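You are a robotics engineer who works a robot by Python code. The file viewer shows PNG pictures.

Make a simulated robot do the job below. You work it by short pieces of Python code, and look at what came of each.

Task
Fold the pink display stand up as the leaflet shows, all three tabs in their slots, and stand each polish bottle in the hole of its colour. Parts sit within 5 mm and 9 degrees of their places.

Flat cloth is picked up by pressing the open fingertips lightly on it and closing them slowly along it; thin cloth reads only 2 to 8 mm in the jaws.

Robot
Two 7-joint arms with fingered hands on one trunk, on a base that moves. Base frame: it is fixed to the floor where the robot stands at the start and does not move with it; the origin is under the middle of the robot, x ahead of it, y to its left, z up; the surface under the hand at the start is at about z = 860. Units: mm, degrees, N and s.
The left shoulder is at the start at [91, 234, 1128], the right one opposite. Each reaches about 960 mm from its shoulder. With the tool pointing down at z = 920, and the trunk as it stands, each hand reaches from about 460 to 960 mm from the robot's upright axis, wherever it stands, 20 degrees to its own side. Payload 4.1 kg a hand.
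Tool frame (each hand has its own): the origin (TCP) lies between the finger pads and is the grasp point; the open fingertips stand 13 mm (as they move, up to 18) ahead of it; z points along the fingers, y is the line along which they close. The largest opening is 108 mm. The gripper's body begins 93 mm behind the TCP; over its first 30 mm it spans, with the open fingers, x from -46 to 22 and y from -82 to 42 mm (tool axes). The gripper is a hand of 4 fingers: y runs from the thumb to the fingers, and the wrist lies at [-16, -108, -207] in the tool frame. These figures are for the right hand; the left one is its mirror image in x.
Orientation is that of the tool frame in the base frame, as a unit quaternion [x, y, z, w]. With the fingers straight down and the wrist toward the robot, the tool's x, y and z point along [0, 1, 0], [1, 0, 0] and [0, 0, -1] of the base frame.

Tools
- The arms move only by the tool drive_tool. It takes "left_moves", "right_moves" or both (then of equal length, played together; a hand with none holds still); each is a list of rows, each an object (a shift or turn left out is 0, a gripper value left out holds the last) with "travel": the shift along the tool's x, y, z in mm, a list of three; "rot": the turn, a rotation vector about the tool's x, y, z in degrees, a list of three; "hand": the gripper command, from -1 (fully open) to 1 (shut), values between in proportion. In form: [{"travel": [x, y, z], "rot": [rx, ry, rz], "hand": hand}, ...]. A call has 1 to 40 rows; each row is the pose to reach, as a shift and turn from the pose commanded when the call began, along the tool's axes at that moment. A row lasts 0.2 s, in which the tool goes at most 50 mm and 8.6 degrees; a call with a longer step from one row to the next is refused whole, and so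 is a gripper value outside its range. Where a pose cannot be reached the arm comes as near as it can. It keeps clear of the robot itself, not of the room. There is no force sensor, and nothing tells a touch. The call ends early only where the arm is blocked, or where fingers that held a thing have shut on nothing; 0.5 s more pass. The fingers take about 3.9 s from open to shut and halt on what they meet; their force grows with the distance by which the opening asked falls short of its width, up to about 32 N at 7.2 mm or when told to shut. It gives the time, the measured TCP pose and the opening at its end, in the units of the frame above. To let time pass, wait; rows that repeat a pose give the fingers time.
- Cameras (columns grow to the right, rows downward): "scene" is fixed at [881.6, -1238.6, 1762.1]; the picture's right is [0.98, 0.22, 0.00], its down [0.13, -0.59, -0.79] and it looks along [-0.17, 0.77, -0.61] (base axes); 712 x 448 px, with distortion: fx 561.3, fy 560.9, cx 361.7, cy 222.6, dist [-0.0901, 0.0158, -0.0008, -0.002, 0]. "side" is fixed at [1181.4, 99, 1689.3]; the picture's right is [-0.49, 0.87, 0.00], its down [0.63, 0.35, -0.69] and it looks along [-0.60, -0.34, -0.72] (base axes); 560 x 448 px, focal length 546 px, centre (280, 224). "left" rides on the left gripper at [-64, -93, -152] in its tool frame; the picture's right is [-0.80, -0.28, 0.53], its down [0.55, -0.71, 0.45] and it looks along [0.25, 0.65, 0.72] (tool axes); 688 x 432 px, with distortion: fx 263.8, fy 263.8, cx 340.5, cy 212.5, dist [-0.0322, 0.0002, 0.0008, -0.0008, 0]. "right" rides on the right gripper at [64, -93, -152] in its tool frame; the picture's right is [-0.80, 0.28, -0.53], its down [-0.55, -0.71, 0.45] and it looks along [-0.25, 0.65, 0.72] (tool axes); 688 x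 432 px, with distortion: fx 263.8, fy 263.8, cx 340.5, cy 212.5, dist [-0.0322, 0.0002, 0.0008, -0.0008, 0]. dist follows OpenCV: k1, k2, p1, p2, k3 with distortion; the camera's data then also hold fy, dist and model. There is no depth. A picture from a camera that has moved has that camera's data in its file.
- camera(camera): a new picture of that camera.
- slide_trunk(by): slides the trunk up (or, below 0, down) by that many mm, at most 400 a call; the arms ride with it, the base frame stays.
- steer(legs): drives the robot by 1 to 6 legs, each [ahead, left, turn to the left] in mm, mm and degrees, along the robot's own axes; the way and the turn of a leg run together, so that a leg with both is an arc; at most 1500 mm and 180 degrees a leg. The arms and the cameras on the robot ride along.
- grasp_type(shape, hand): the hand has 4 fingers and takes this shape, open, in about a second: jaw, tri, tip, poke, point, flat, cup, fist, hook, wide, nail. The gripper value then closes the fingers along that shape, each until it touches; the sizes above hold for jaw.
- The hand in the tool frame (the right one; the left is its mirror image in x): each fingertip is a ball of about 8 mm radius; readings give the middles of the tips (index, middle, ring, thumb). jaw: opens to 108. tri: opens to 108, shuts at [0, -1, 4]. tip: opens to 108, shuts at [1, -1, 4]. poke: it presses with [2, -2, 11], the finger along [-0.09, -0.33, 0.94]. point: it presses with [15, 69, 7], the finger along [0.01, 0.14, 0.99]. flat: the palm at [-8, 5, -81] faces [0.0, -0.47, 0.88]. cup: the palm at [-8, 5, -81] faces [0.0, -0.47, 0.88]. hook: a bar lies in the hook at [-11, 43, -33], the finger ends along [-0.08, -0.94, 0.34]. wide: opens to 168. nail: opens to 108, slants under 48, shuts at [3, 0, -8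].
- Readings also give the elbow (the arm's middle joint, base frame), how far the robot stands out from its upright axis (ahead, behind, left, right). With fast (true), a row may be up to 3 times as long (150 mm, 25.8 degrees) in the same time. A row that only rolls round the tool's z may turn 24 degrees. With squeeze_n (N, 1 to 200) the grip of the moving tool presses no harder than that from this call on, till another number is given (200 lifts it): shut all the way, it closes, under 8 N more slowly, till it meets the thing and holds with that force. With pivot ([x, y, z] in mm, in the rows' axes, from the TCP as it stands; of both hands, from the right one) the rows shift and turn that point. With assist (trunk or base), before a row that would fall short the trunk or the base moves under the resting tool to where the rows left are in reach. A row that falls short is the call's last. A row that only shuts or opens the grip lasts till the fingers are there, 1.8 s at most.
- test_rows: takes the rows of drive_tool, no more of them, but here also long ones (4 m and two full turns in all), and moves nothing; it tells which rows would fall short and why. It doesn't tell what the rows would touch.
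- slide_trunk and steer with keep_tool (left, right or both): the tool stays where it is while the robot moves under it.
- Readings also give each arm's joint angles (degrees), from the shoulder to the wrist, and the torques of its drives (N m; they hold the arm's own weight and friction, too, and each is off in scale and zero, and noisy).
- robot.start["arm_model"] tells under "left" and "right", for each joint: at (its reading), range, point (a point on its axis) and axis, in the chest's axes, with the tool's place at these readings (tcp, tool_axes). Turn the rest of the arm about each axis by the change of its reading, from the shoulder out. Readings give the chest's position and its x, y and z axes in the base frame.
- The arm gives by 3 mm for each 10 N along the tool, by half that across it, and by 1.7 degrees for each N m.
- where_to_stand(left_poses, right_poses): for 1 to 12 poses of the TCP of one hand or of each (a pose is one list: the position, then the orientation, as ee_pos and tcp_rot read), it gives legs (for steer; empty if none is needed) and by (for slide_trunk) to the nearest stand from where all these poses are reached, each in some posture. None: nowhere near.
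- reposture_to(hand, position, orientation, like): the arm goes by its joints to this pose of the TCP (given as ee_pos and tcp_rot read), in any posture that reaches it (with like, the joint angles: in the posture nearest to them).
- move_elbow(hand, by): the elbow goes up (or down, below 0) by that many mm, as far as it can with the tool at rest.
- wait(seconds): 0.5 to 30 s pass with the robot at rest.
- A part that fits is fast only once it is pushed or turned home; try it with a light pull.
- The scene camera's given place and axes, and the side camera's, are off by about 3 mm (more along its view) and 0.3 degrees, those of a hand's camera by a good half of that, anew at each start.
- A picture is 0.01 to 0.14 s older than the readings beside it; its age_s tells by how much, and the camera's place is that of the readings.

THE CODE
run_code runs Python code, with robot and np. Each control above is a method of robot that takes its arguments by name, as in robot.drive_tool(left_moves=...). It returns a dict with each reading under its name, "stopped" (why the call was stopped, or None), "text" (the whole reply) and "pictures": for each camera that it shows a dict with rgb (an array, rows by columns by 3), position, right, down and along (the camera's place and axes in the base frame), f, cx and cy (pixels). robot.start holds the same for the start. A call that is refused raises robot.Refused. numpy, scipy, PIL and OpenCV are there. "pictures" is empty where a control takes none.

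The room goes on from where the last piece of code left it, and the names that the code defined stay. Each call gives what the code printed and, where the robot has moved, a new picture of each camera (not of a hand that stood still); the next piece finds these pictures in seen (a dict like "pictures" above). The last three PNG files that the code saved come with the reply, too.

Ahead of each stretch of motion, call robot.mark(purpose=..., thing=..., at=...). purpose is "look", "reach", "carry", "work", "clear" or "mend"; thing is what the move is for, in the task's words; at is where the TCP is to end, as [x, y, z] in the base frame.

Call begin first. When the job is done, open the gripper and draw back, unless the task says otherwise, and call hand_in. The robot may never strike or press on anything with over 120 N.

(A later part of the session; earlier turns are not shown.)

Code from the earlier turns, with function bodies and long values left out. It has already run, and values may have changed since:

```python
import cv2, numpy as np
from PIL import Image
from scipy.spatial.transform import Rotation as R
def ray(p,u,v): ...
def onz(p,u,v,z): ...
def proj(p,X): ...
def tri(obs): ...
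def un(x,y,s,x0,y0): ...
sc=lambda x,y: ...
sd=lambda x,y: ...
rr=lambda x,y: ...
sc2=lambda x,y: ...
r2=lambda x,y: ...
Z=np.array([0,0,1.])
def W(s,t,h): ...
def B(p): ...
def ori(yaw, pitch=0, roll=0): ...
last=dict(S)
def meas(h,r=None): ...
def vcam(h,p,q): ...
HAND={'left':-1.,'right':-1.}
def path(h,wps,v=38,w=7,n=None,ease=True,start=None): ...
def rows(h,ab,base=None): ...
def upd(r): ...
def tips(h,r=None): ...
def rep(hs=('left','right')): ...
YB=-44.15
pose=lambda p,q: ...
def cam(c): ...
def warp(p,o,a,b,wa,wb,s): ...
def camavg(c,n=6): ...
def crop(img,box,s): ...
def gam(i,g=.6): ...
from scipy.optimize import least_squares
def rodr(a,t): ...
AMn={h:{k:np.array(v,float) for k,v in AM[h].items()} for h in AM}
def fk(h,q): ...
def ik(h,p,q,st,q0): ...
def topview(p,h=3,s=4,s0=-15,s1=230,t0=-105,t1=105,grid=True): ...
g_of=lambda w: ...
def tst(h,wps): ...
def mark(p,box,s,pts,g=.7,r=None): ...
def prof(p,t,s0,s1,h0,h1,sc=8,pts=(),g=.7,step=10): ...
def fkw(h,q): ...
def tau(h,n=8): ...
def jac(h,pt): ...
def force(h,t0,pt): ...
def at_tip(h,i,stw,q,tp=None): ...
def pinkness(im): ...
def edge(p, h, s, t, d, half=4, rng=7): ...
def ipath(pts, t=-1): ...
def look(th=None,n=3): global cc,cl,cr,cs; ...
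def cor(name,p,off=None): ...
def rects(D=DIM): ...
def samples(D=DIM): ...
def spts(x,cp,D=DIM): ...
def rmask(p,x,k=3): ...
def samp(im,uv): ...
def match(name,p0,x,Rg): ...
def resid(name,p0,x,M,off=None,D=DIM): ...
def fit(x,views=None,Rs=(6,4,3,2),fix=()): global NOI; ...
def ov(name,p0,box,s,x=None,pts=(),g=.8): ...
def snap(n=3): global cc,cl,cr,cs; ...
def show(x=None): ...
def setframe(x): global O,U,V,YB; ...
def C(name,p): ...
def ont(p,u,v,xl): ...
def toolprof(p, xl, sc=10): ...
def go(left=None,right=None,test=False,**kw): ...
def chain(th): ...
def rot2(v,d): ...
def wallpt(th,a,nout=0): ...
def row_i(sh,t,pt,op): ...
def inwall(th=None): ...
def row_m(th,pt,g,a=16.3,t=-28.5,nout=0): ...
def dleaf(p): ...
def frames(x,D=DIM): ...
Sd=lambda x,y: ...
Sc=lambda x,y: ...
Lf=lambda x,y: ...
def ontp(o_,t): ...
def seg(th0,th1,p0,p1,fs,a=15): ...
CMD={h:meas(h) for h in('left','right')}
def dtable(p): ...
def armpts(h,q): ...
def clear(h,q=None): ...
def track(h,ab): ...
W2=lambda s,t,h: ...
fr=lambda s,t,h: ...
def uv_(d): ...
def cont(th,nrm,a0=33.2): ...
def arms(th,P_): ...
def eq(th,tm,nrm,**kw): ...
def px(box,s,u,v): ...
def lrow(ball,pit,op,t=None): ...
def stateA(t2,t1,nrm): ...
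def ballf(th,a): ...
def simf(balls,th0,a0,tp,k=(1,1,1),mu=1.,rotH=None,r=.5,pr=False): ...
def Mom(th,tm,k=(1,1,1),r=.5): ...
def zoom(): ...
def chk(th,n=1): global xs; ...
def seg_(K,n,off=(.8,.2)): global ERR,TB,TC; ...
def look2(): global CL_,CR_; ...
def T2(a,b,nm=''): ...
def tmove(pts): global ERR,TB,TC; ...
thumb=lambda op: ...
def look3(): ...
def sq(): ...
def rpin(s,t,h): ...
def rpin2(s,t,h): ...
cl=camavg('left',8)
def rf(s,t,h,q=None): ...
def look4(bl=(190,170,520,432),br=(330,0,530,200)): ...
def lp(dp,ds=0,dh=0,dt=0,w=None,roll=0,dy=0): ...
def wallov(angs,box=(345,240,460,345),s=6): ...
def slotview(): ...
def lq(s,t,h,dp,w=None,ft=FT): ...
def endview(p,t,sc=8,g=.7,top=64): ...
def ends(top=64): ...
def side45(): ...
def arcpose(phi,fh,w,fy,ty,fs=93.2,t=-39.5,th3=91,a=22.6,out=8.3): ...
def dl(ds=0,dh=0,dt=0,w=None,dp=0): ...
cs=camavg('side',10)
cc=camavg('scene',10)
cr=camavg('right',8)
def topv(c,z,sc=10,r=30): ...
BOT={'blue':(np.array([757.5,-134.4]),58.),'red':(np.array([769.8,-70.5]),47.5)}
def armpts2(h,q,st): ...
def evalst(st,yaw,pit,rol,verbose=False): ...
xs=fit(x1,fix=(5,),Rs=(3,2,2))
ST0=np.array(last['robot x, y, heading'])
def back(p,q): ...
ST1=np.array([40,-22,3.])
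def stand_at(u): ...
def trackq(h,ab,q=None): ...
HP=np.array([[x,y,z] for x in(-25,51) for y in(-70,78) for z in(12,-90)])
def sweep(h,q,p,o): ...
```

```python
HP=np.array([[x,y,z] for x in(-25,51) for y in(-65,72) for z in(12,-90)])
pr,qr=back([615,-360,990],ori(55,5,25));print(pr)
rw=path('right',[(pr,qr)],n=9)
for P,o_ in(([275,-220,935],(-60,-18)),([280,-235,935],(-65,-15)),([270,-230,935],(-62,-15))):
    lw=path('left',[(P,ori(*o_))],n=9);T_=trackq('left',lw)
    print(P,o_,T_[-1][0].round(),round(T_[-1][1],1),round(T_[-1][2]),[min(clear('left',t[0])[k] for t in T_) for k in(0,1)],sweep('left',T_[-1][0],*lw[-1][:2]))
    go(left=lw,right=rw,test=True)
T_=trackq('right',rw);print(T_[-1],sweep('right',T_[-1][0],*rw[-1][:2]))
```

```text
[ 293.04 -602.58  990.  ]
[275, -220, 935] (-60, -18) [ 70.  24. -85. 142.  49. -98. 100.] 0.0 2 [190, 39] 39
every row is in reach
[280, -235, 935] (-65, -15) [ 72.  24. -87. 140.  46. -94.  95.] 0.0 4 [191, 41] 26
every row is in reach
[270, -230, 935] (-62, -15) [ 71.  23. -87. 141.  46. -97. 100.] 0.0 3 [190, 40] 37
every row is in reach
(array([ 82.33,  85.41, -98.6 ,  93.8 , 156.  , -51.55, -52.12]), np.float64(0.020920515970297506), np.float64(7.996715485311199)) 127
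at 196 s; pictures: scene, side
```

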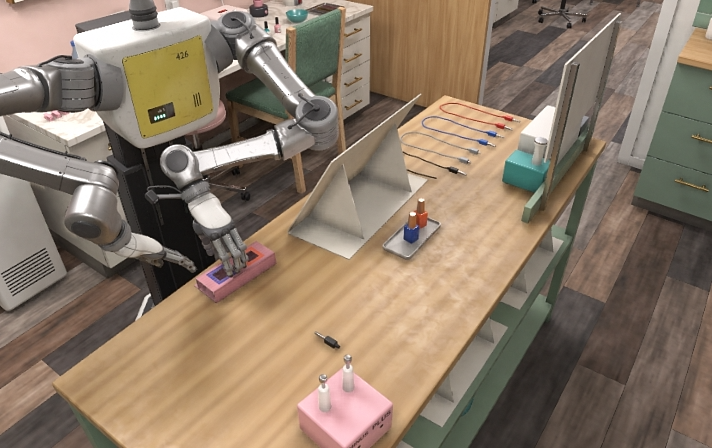

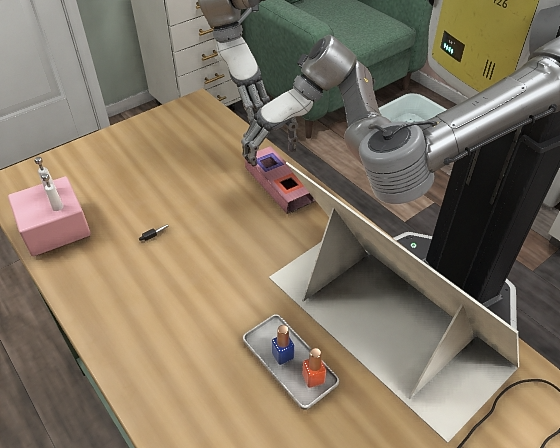

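```python
lw=path('left',[([320,-315,950],ori(-46,-5)),([268,-226,938],ori(-61,-17))],n=9)
robot.mark(purpose='reach',thing='blue polish bottle',at=[757.5,-134.4,930])
r=go(left=lw,right=rw)
r=robot.grasp_type(shape='tri',hand='right');upd(r);HAND['right']=-1;rep(['right'])
print(clear('left'),[sweep(h,np.array(last[h+'_joint angles']),*meas(h)) for h in('left','right')],last['stands out'],last['chest position'])
```

```text
clock 197.9 stopped None
left pos [ 266.2 -224.7  936.3] B [-114.04   60.66   76.3 ] err [-2.2   0.27 -1.7 ] rot err [-0.04  0.07 -0.29] open 89.2
  tipsB [[-77.4, 26.7, 57.9], [-67.9, 42.6, 57.9], [-55.9, 57.5, 61.3], [-153.9, 93.0, 89.2]]
  tipsT [[-9.5, 52.3, 3.3], [9.1, 51.9, 3.4], [28.1, 53.2, -0.5], [6.3, -52.5, 2.5]]
  q [74.2, 23.0, -88.0, 141.9, 48.7, -95.2, 103.5] tau [19.59, 3.4, 8.79, 2.11, -1.52, -0.04, -0.28] elbow [552.3, -2.0, 1155.6]
right pos [ 294.6 -602.5  989.3] B [  92.6  -256.89  129.3 ] err [ 1.33  0.82 -0.7 ] rot err [ 0.28  0.   -0.05] open 0.0
  tipsB [[156.3, -181.9, 163.5], [181.8, -184.1, 152.9], [192.7, -206.9, 147.1], [126.6, -219.4, 166.4]]
  tipsT [[12.1, 100.9, -22.9], [-11.6, 115.1, -21.0], [-34.8, 104.6, -26.3], [12.9, 53.5, -30.1]]
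  q [77.7, 85.9, -92.1, 94.7, 152.3, -52.0, -49.2] tau [16.52, 10.01, 9.54, -1.54, 0.31, 0.04, 0.1] elbow [-67.7, -613.7, 1319.8]
clock 198.8 stopped None
right pos [ 294.3 -602.6  989.1] B [  92.38 -257.12  129.1 ] err [ 1.11  0.59 -0.9 ] rot err [ 0.28  0.   -0.05] open 105.7
  tipsB [[124.7, -203.5, 135.5], [138.7, -213.1, 126.7], [121.3, -296.6, 166.9], [59.1, -302.7, 118.8]]
  tipsT [[10.4, 62.0, 3.5], [-8.7, 63.2, 4.4], [-27.0, -7.6, -55.1], [-6.8, -56.9, 3.0]]
  q [77.7, 85.9, -92.1, 94.7, 152.3, -52.0, -49.3] tau [17.36, 10.86, 8.88, -1.48, 0.21, 0.1, 0.21] elbow [-67.7, -613.7, 1319.8]
(213, 44) [43, 127] [640.0, 289.0, 350.0, 654.0] [19.3, 2.8, 1237.2]
at 199 s; pictures: scene, right, left, side
```

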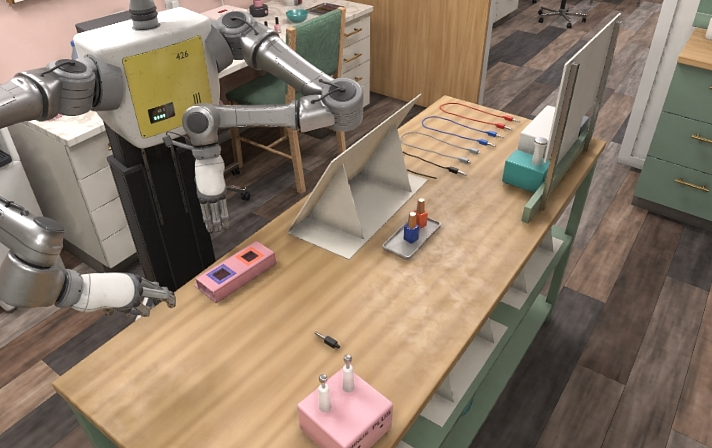

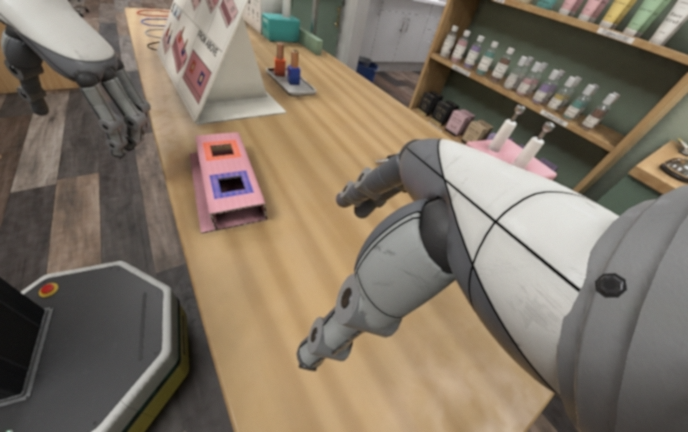

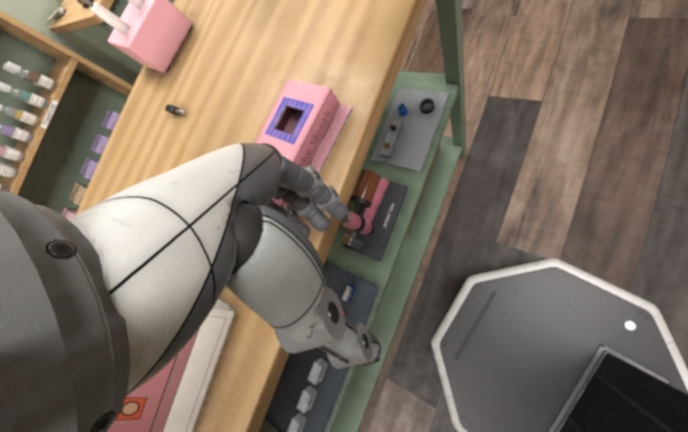

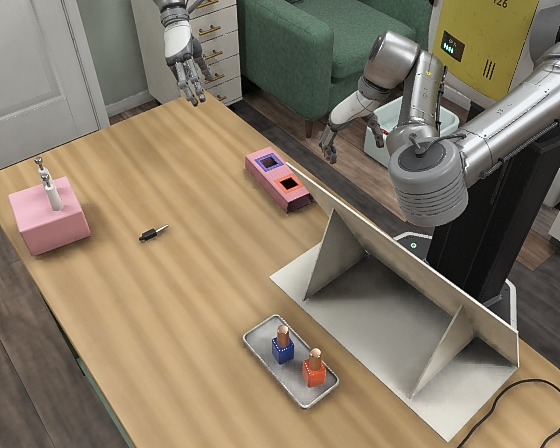

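```python
snap(6);xs=fit(xs,fix=(5,),Rs=(3,2,2));setframe(xs);ends(50);FREE=dict(cs=cs,cc=cc,cr=cr,cl=cl)
Image.fromarray(np.hstack([ov('right',cr,(180,120,280,240),8,None,g=.7),ov('left',cl,(250,70,360,190),8,None,g=.7)])).save('b.png')
r=robot.steer(legs=[[30,-20,35]]);upd(r);print(r['stopped'],last['robot x, y, heading'])
for h in('left','right'): CMD[h]=meas(h)
rep(); print(clear('left'),clear('right'))
```

```text
fit [ 336.55 -332.46  -28.69   92.02   87.51   90.  ] [(103, 0.64), (75, 0.89), (97, 0.93), (38, 0.59)] noise [ 0.01 -0.62 -0.29 -0.29  0.01 -0.03  0.09 -0.21  0.19 -0.09 -0.08 -0.07]
  chain [[-0.5, 0.0, 1.2], [83.2, 0.1, 1.6], [81.7, 0.1, 33.8], [15.4, 0.0, 34.1], [15.2, 0.0, 0.9]]
None [42.6, -18.5, 4.0]
clock 200.9 stopped None
left pos [378.2 -65.1 937.4] B [-91.8  254.54  77.4 ] err [0. 0. 0.] rot err [0. 0. 0.] open 89.2
  tipsB [[-42.2, 248.1, 59.1], [-43.7, 266.6, 59.2], [-42.5, 285.7, 62.6], [-143.1, 257.7, 90.2]]
  tipsT [[-9.5, 52.3, 3.3], [9.1, 51.9, 3.4], [28.1, 53.2, -0.5], [6.3, -52.5, 2.5]]
  q [74.2, 22.9, -88.0, 141.8, 48.8, -95.2, 103.6] tau [20.72, 3.48, 9.25, 1.62, -1.57, -0.02, -0.3] elbow [483.5, 281.6, 1158.2]
right pos [ 619.8 -355.3  990.6] B [259.45 115.93 130.6 ] err [0. 0. 0.] rot err [0. 0. 0.] open 104.9
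  tipsB [[254.6, 177.4, 136.5], [272.4, 177.7, 128.8], [307.3, 100.0, 173.1], [259.7, 55.9, 121.2]]
  tipsT [[10.1, 61.0, 4.0], [-9.2, 62.3, 3.7], [-26.3, -7.4, -60.0], [-7.3, -60.3, 1.2]]
  q [77.7, 85.9, -92.1, 94.7, 152.3, -52.1, -49.3] tau [17.28, 9.79, 9.15, -1.97, 0.24, 0.2, 0.26] elbow [334.0, -575.9, 1321.2]
(225, 188) (217, 226)
at 201 s; pictures: scene, right, left, side, a.png, b.png
```

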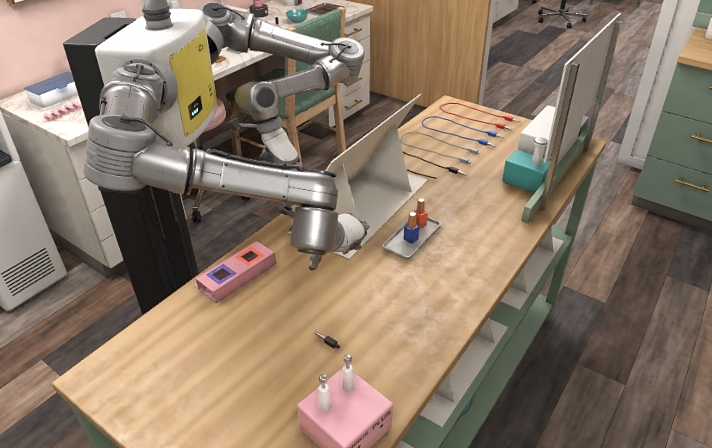

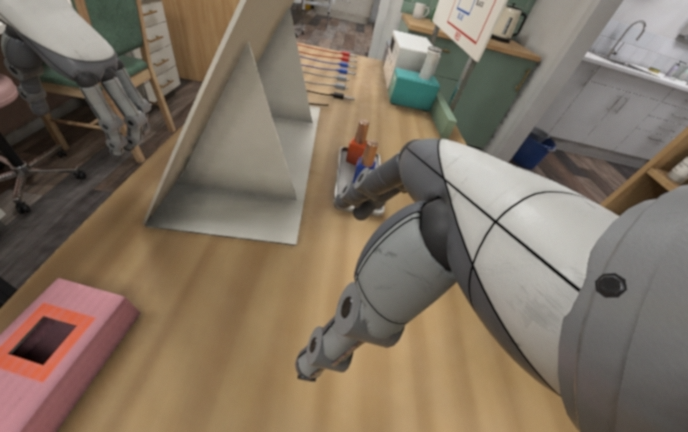

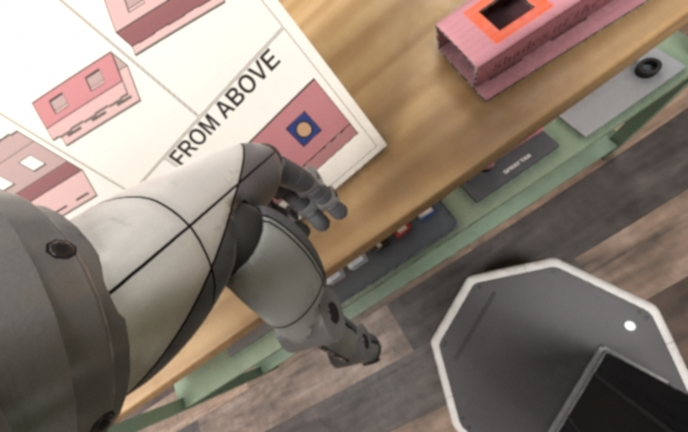

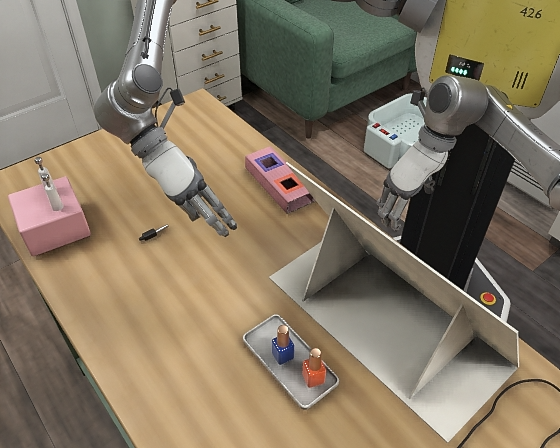

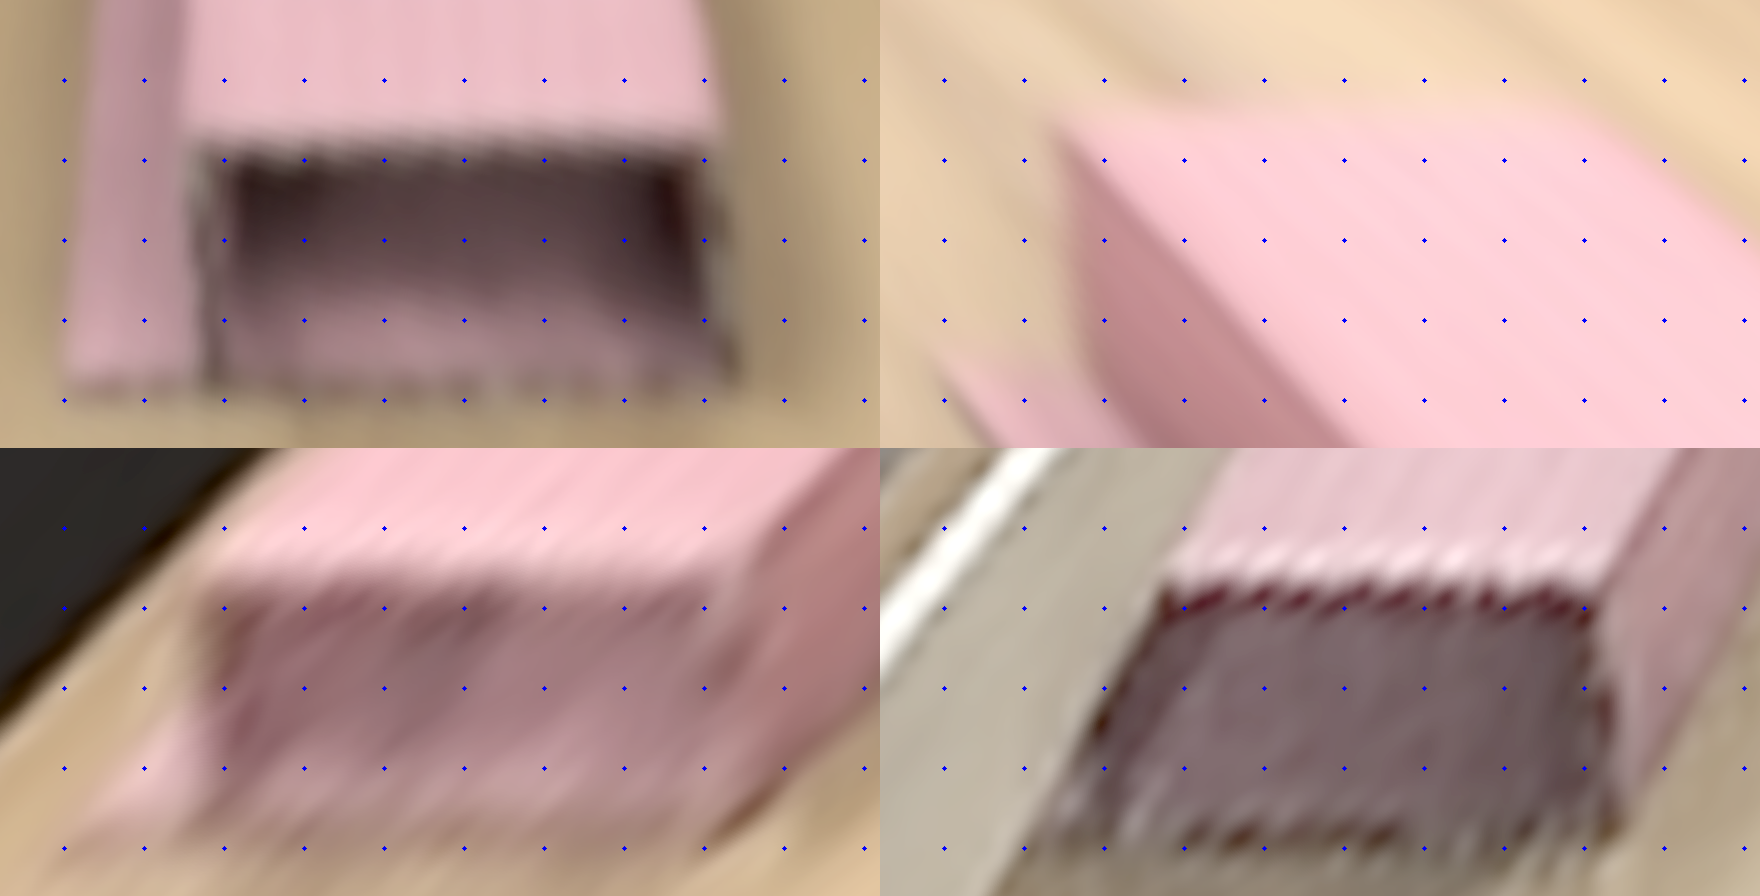

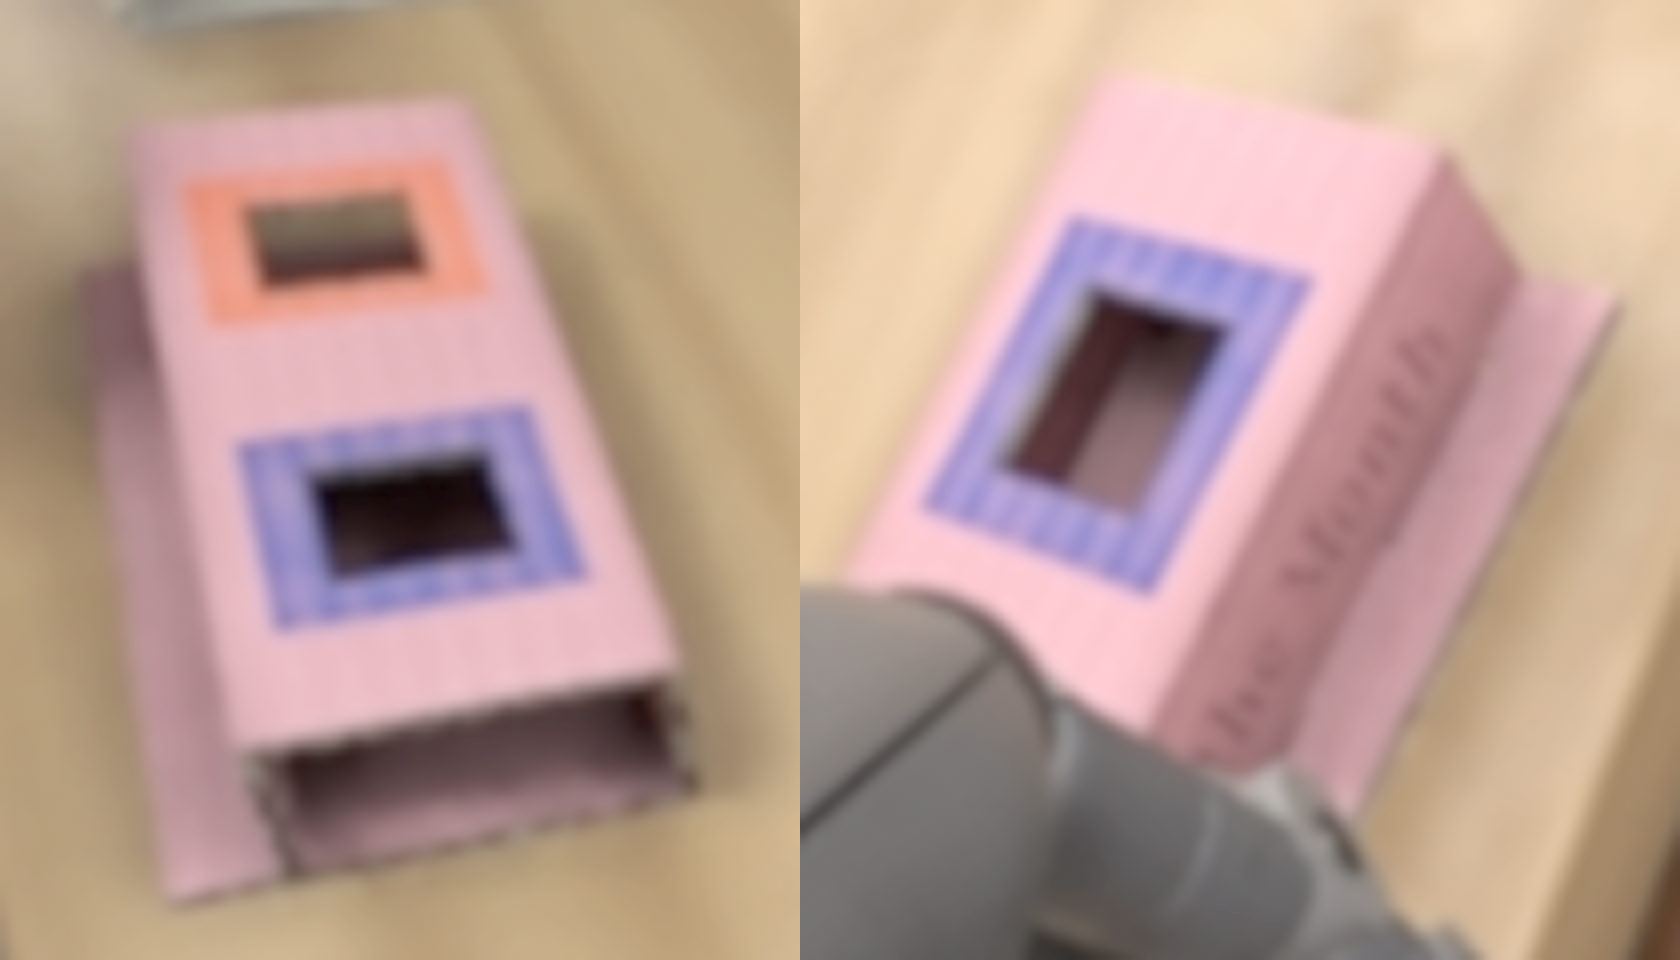

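```python
HOLE={'blue':W(48.8,-42,0),'red':W(48.8,42,0)}
for o_ in((55,3,25),(60,3,18),(65,3,12),(70,3,8),(62,3,22)):
    q=ori(*o_);o=[]
    for k in BOT:
        p=np.r_[BOT[k][0],930.];T_=trackq('right',path('right',[(p+Z*45,q),(p,q)],n=6));x=T_[-1][0]
        q2=R.from_euler('z',YB+90-BOT[k][1],degrees=True)*q
        T2=trackq('right',path('right',[(HOLE[k]+Z*125,q2),(HOLE[k]+Z*71,q2)],n=6))
        print(o_,k,x.round(),round(T_[-1][1],1),round(T_[-1][2]),'clear',min(clear('right',t[0])[1] for t in T_),'cam',round(min(dleaf(p+dz*Z+q.apply([64,-93,-152])) for dz in(0,25,45))),'| hole',T2[-1][0].round(),round(max(t[1] for t in T2),1),round(min(t[2] for t in T2)))
```

```text
(55, 3, 25) blue [ 81.  51. -93.  72. 146. -43. -35.] 0.0 18 clear 102 cam 112 | hole [  68.  113. -104.  129.  149.  -40.  -65.] 0.0 12
(55, 3, 25) red [ 83.  43. -93.  68. 145. -41. -31.] 0.0 19 clear 85 cam 102 | hole [  71.  101. -100.  131.  140.  -38.  -53.] 0.0 10
(60, 3, 18) blue [ 83.  51. -95.  76. 141. -40. -37.] 0.0 23 clear 96 cam 100 | hole [  69.  115. -103.  133.  142.  -37.  -65.] 0.0 8
(60, 3, 18) red [ 85.  44. -96.  72. 140. -38. -33.] 0.0 24 clear 81 cam 91 | hole [  72.  102. -100.  136.  132.  -35.  -53.] 0.0 6
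(65, 3, 12) blue [ 85.  52. -96.  79. 137. -38. -39.] 0.0 27 clear 90 cam 92 | hole [  68.  116. -103.  136.  136.  -34.  -68.] 0.0 6
(65, 3, 12) red [ 87.  44. -97.  75. 137. -36. -35.] 0.0 27 clear 77 cam 82 | hole [  72.  103. -100.  139.  126.  -34.  -54.] 0.0 3
(70, 3, 8) blue [ 85.  52. -96.  80. 135. -38. -43.] 0.0 29 clear 87 cam 89 | hole [  69.  117. -103.  138.  134.  -34.  -71.] 0.0 4
(70, 3, 8) red [ 87.  44. -97.  76. 134. -36. -39.] 0.0 30 clear 76 cam 79 | hole [ 72. 104. -99. 140. 123. -34. -57.] 0.0 2
(62, 3, 22) blue [ 81.  49. -91.  69. 144. -48. -41.] 0.0 20 clear 103 cam 115 | hole [  69.  112. -103.  130.  145.  -42.  -67.] 0.0 12
(62, 3, 22) red [ 83.  42. -92.  65. 143. -46. -37.] 0.0 21 clear 83 cam 105 | hole [ 72. 100. -99. 132. 137. -40. -56.] 0.0 10
at 201 s; pictures: none, as the robot has not moved
```

```python
qB=ori(61,3,20);GP=np.array([0,0.4,3.7])
def gp(xy,z,q,w=None): return (np.r_[xy[0],xy[1],z]-q.apply(GP),q,None if w is None else g_of(w))
tst('right',[gp(BOT['blue'][0],928,qB)[:2],gp(HOLE['blue'],985,ori(64,3,20))[:2],gp(HOLE['blue'],928,ori(64,3,20))[:2],gp(BOT['red'][0],975,qB)[:2],gp(BOT['red'][0],928,qB)[:2],gp(HOLE['red'],1010,ori(75,3,20))[:2],gp(HOLE['red'],928,ori(75,3,20))[:2]])
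rw=path('right',[gp(BOT['blue'][0]-[14,24],982,qB,46),gp(BOT['blue'][0],964,qB,42)]);print(len(rw))
robot.mark(purpose='reach',thing='blue polish bottle',at=gp(BOT['blue'][0],928,qB)[0].tolist())
r=go(right=rw,squeeze_n=12);print(clear('right'))
def botpts(xy,yaw,z0=862,Rm=None):
    a=R.from_euler('z',yaw,degrees=True) if Rm is None else Rm;hw=13.8
    L=[[[sx*hw,sy*hw,z] for sx,sy in((1,1),(1,-1),(-1,-1),(-1,1),(1,1))] for z in(0,45)]+[[[sx*hw,sy*hw,z] for z in(0,45)] for sx in(1,-1) for sy in(1,-1)]
    L+=[[[r_*np.cos(u),r_*np.sin(u),z] for u in np.linspace(0,2*np.pi,25)] for r_,z in((8.6,82.3),(9.6,47))]
    return [a.apply(np.array(l,float))+np.r_[xy[0],xy[1],z0] for l in L]
def view(name,p0,ctr,half,s,lines=(),pts=(),g=.8):
    p=cor(name,p0);u,v=proj(p,ctr)[0].round().astype(int);H_,W_=p0['rgb'].shape[:2]
    u=int(np.clip(u,half,W_-half));v=int(np.clip(v,half,H_-half));box=(u-half,v-half,u+half,v+half);im=mark(p,box,s,pts,g)
    for l in lines: cv2.polylines(im,[((proj(p,l)-np.array(box[:2])+.5)*s).round().astype(np.int32)],False,(0,255,0),1)
    print(name,box,s);return im
def look5(ctr,lines,pts=(),left=False):
    Image.fromarray(view('right',cr,ctr,75,8,lines,pts)).save('a.png')
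    Image.fromarray(np.hstack([view('side',cs,ctr,40,11,lines,pts),view('scene',cc,ctr,40,11,lines,pts)])).save('b.png')
    if left:Image.fromarray(view('left',cl,ctr,70,8,lines,pts)).save('c.png')
snap(4);look5(np.r_[BOT['blue'][0],925],botpts(*BOT['blue']),list(tips('right')[[0,1,3]]))
print((tips('right')-np.r_[BOT['blue'][0],0]).round(1))
```

```text
every row is in reach
right fingertips at the last pose, as now bent (base frame): [[406.0, -258.0, 934.0], [424.0, -262.0, 927.0], [442.0, -342.0, 978.0], [391.0, -380.0, 924.0]]
13
clock 204.0 stopped None
right pos [ 758.4 -135.7  966.3] B [275.63 375.11 106.3 ] err [ 0.15 -0.12 -1.15] rot err [ 0.23 -0.14  0.15] open 43.1
  tipsB [[266.1, 403.2, 106.4], [282.8, 402.2, 101.2], [320.7, 365.2, 153.4], [276.3, 345.3, 101.9]]
  tipsT [[8.7, 28.0, 4.5], [-8.7, 26.9, 3.6], [-26.3, -7.4, -60.0], [-1.8, -30.0, 2.5]]
  q [82.6, 52.7, -88.5, 76.0, 137.6, -46.7, -33.2] tau [25.62, 10.65, 8.95, -1.12, -0.14, 0.43, 0.29] elbow [487.1, -424.7, 1275.7]
(214, 115)
right (247, 210, 397, 360) 8
side (243, 296, 323, 376) 11
scene (372, 180, 452, 260) 11
[[   6.    27.9  966.4]
 [  20.2   19.1  961.2]
 [  35.7  -31.7 1013.4]
 [ -12.8  -27.8  961.9]]
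at 204 s; pictures: scene, right, side, a.png, b.png
```

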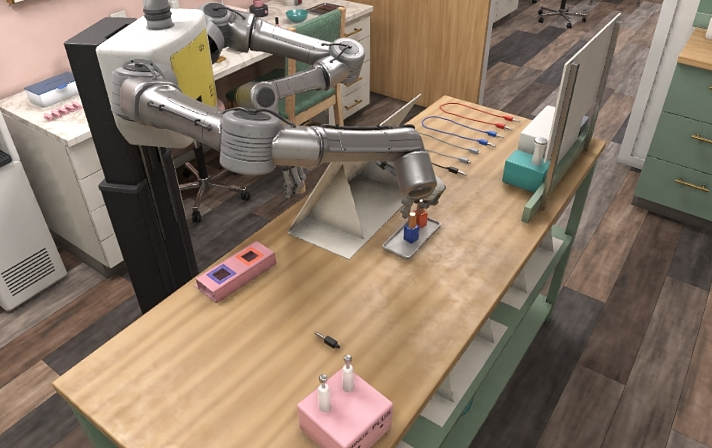

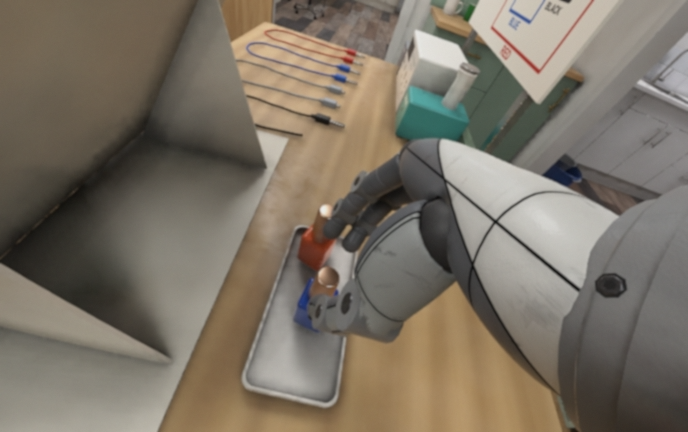

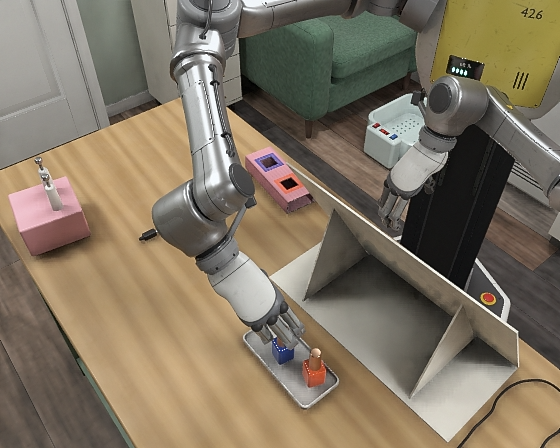

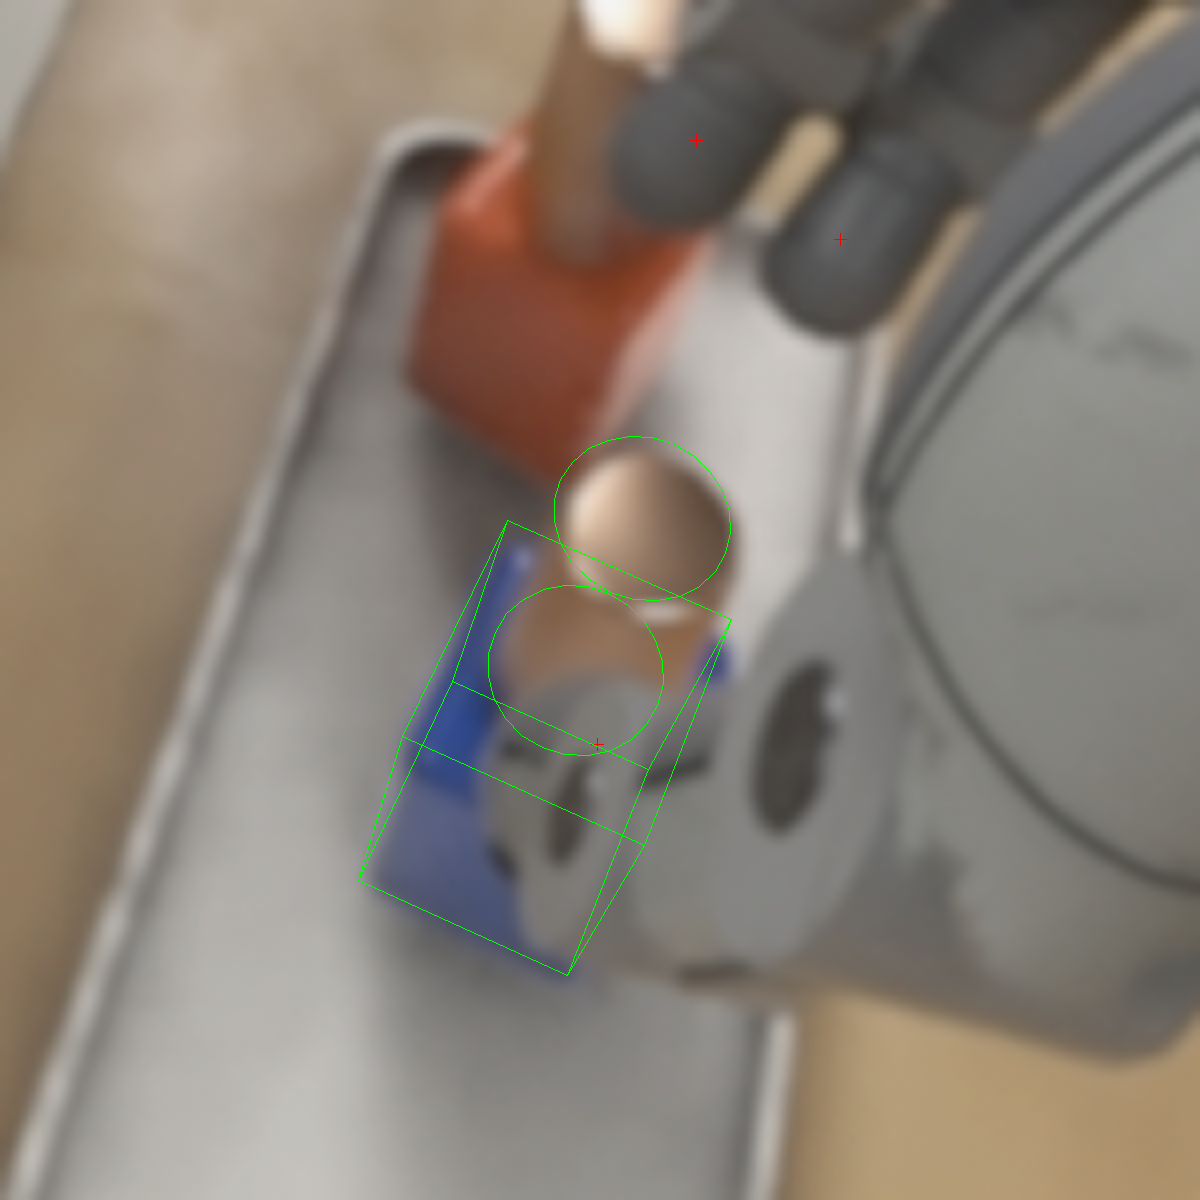

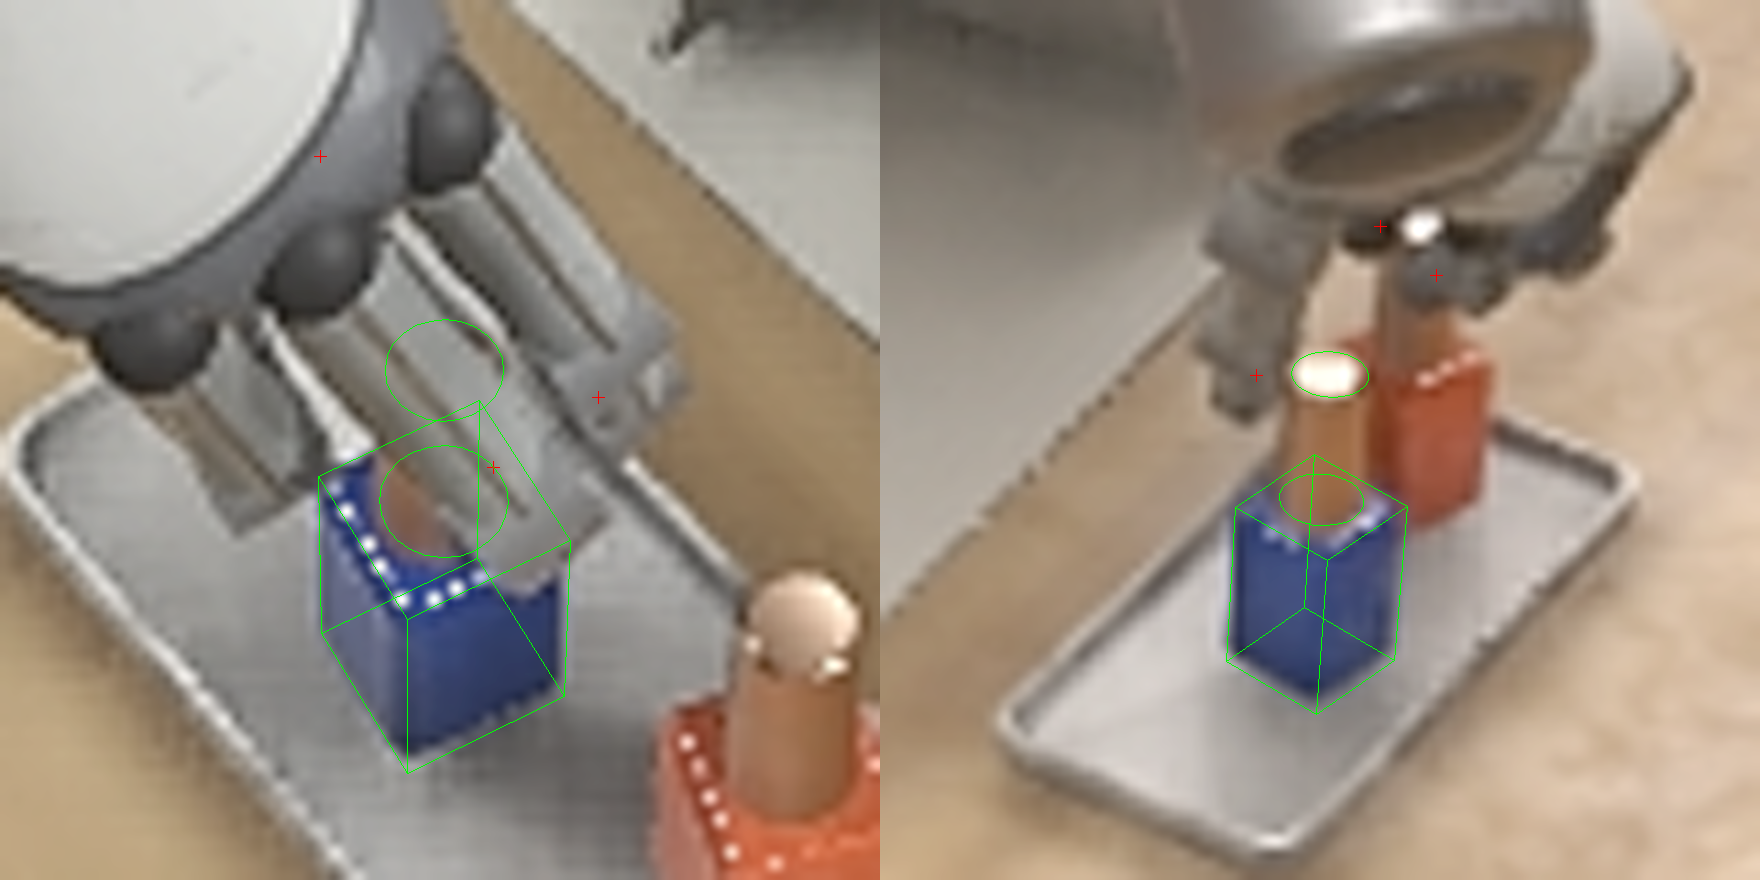

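```python
xy=BOT['blue'][0]+[-.5,-.3]
rw=path('right',[gp(xy,928,qB,34)],n=5);rw+=[(rw[-1][0],rw[-1][1],1.0)]
r=go(right=rw,squeeze_n=12)
snap(4);look5(np.r_[BOT['blue'][0],925],botpts(*BOT['blue']),list(tips('right')[[0,1,3]]))
print((tips('right')-np.r_[BOT['blue'][0],0]).round(1))
```

```text
clock 207.0 stopped None
right pos [ 759.4 -137.1  929.6] B [277.18 374.36  69.6 ] err [ 2.   -0.37 -1.85] rot err [ 0.23 -0.14  0.15] open 14.5
  tipsB [[267.9, 387.6, 69.8], [285.6, 388.5, 63.2], [325.0, 363.6, 121.0], [275.8, 360.9, 65.7]]
  tipsT [[8.7, 13.2, 3.6], [-10.2, 13.9, 3.8], [-27.4, -8.0, -65.0], [0.1, -13.6, 3.5]]
  q [79.0, 50.9, -87.4, 74.0, 136.2, -45.6, -35.0] tau [26.01, 11.17, 8.96, -0.96, -0.1, 0.51, 0.21] elbow [490.6, -423.4, 1251.1]
right (256, 187, 406, 337) 8
side (243, 296, 323, 376) 11
scene (372, 180, 452, 260) 11
[[  0.1  13.4 929.8]
 [ 16.1   5.7 923.2]
 [ 38.7 -35.1 981. ]
 [ -5.7 -13.8 925.7]]
at 207 s; pictures: scene, right, side, a.png, b.png
```

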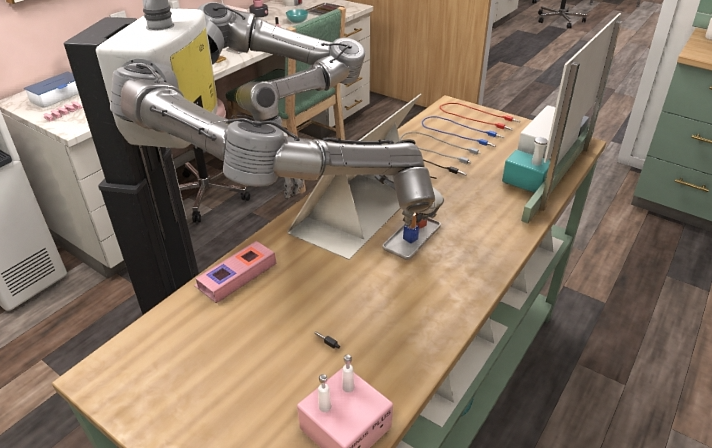

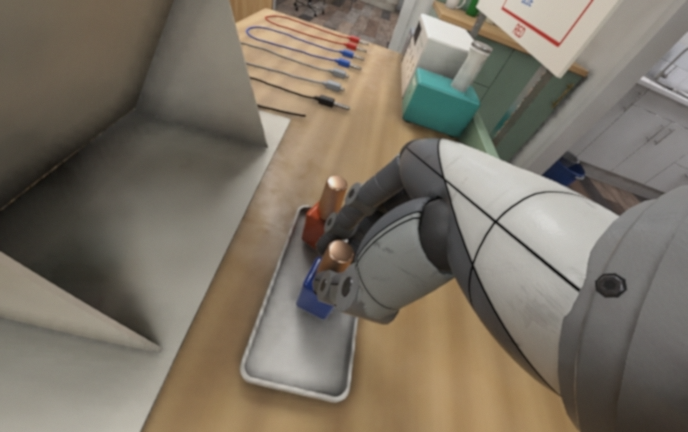

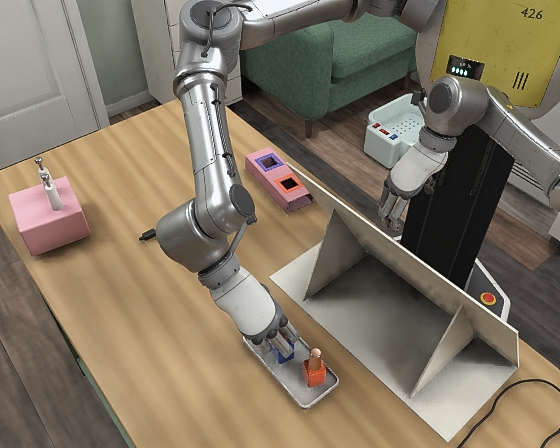

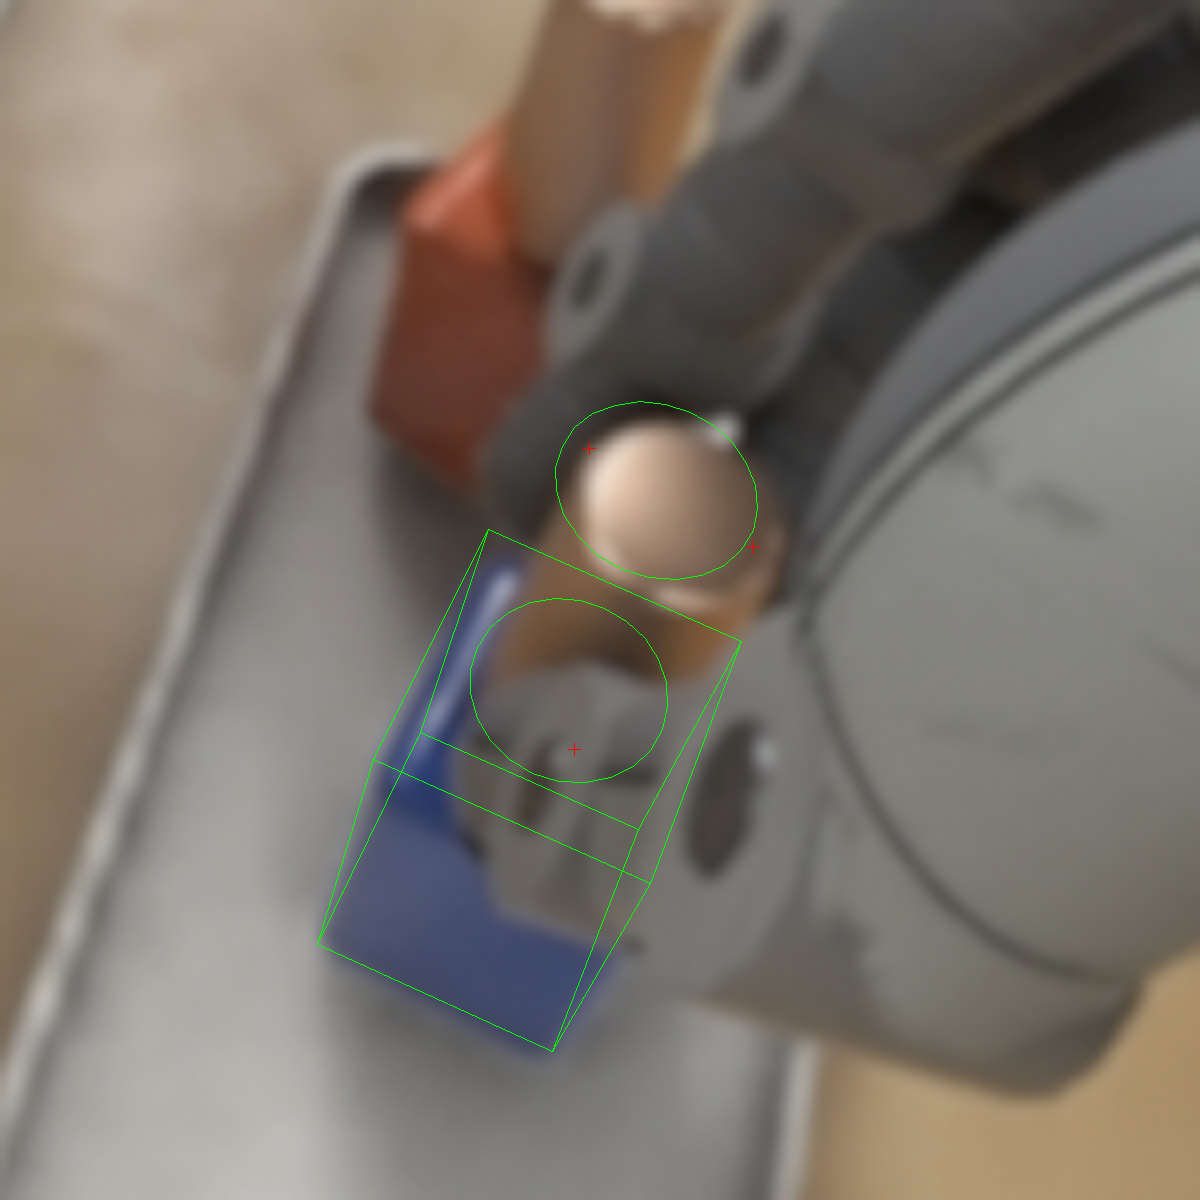

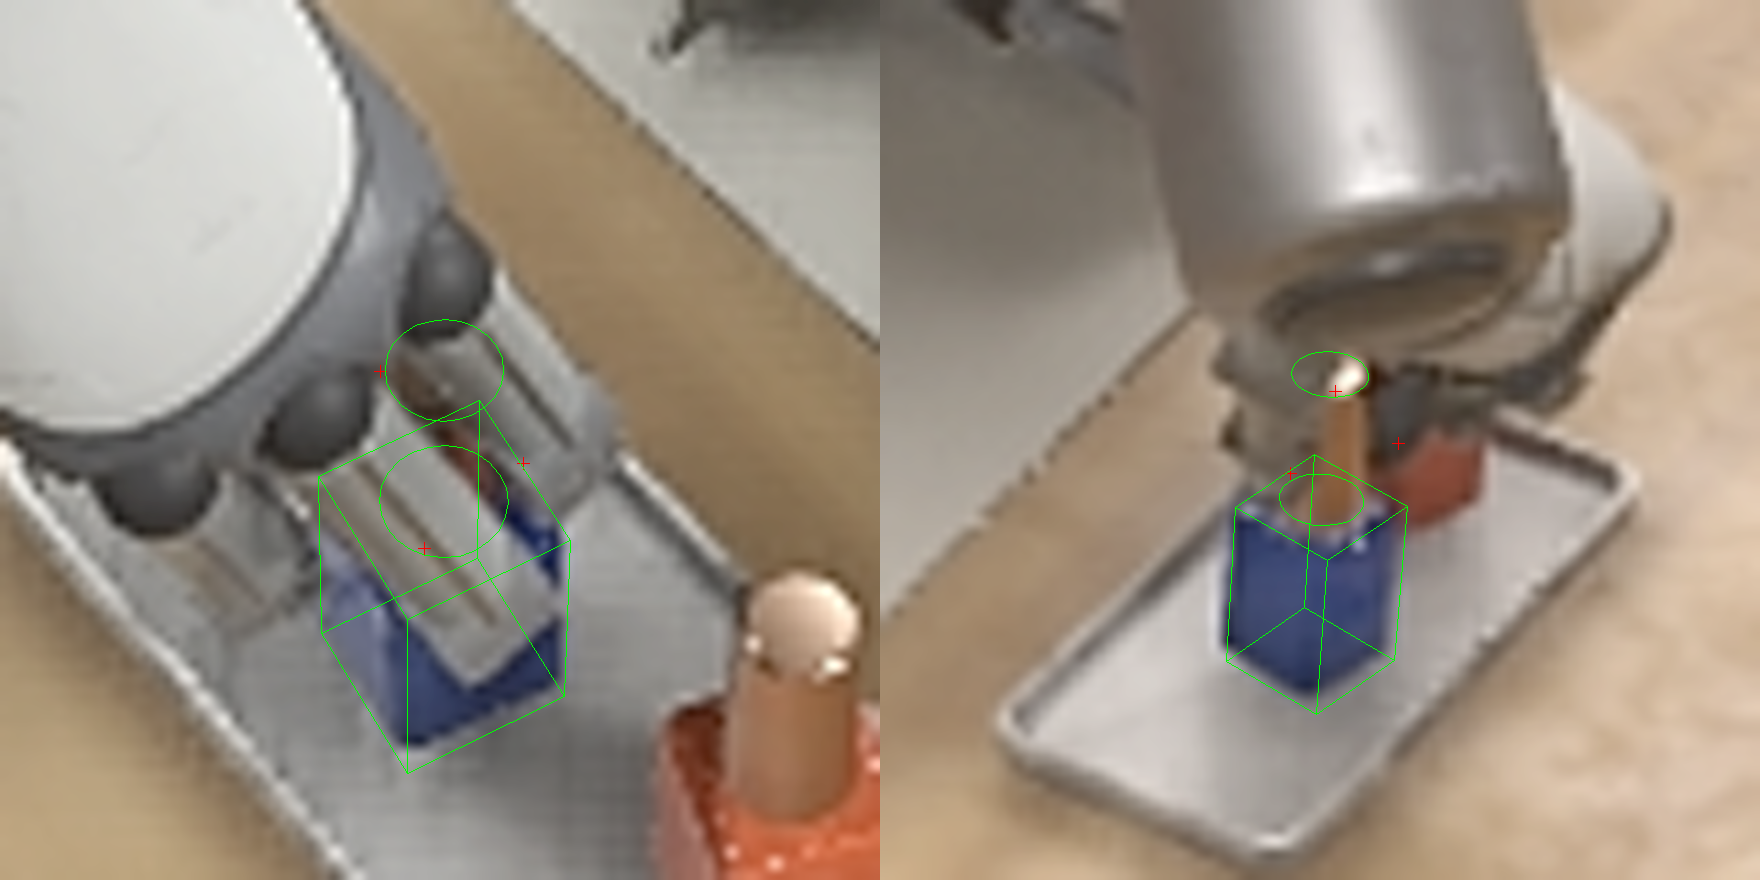

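```python
q2=R.from_euler('z',YB+90-58,degrees=True)*qB
rw=path('right',[gp(xy+[-3,-5],962,qB),gp([705,-255],984,qB),gp([560,-370],984,q2),gp(HOLE['blue'][:2]+[25,0],980,q2),gp(HOLE['blue'],967,q2)],v=34);print(len(rw))
T_=trackq('right',rw);print(min(clear('right',t[0])[1] for t in T_),min(t[2] for t in T_),min(dleaf(p+q.apply([64,-93,-152])) for p,q,g in rw))
go(right=rw,test=True)
robot.mark(purpose='carry',thing='blue polish bottle',at=gp(HOLE['blue'],926,q2)[0].tolist())
r=go(right=rw)
def holepts(k):
    t=-42 if k=='blue' else 42
    return [np.array([W(48.8+a*15.5,t+b*15.5,35) for a,b in((1,1),(1,-1),(-1,-1),(-1,1),(1,1))])]
snap(5);p,q=meas('right');g_=p+q.apply(GP);print(g_,B(g_))
look5(g_-Z*30,botpts(g_[:2],YB,g_[2]-62)+holepts('blue'))
```

```text
18
107 10.795925375255308 106.70876017922056
every row is in reach
clock 211.1 stopped None
right pos [ 359.1 -392.5  971.5] B [ 48.6  -41.84 111.5 ] err [-1.49  0.67  1.05] rot err [ 0.12 -0.1   0.34] open 14.2
  tipsB [[38.3, -30.8, 111.5], [56.2, -27.2, 105.1], [98.1, -46.1, 168.6], [48.0, -55.3, 107.6]]
  tipsT [[9.0, 11.5, 3.8], [-10.2, 13.9, 3.8], [-26.8, -3.8, -70.7], [0.1, -13.6, 3.5]]
  q [63.1, 117.7, -91.2, 133.5, 145.0, -43.5, -62.2] tau [5.41, 10.11, 6.96, -0.12, 0.23, -0.18, 0.24] elbow [135.5, -608.2, 1377.7]
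[ 358.22 -391.44  968.04] [ 47.32 -41.34 108.04]
right (249, 208, 399, 358) 8
side (229, 106, 309, 186) 11
scene (178, 219, 258, 299) 11
at 211 s; pictures: scene, right, side, a.png, b.png
```

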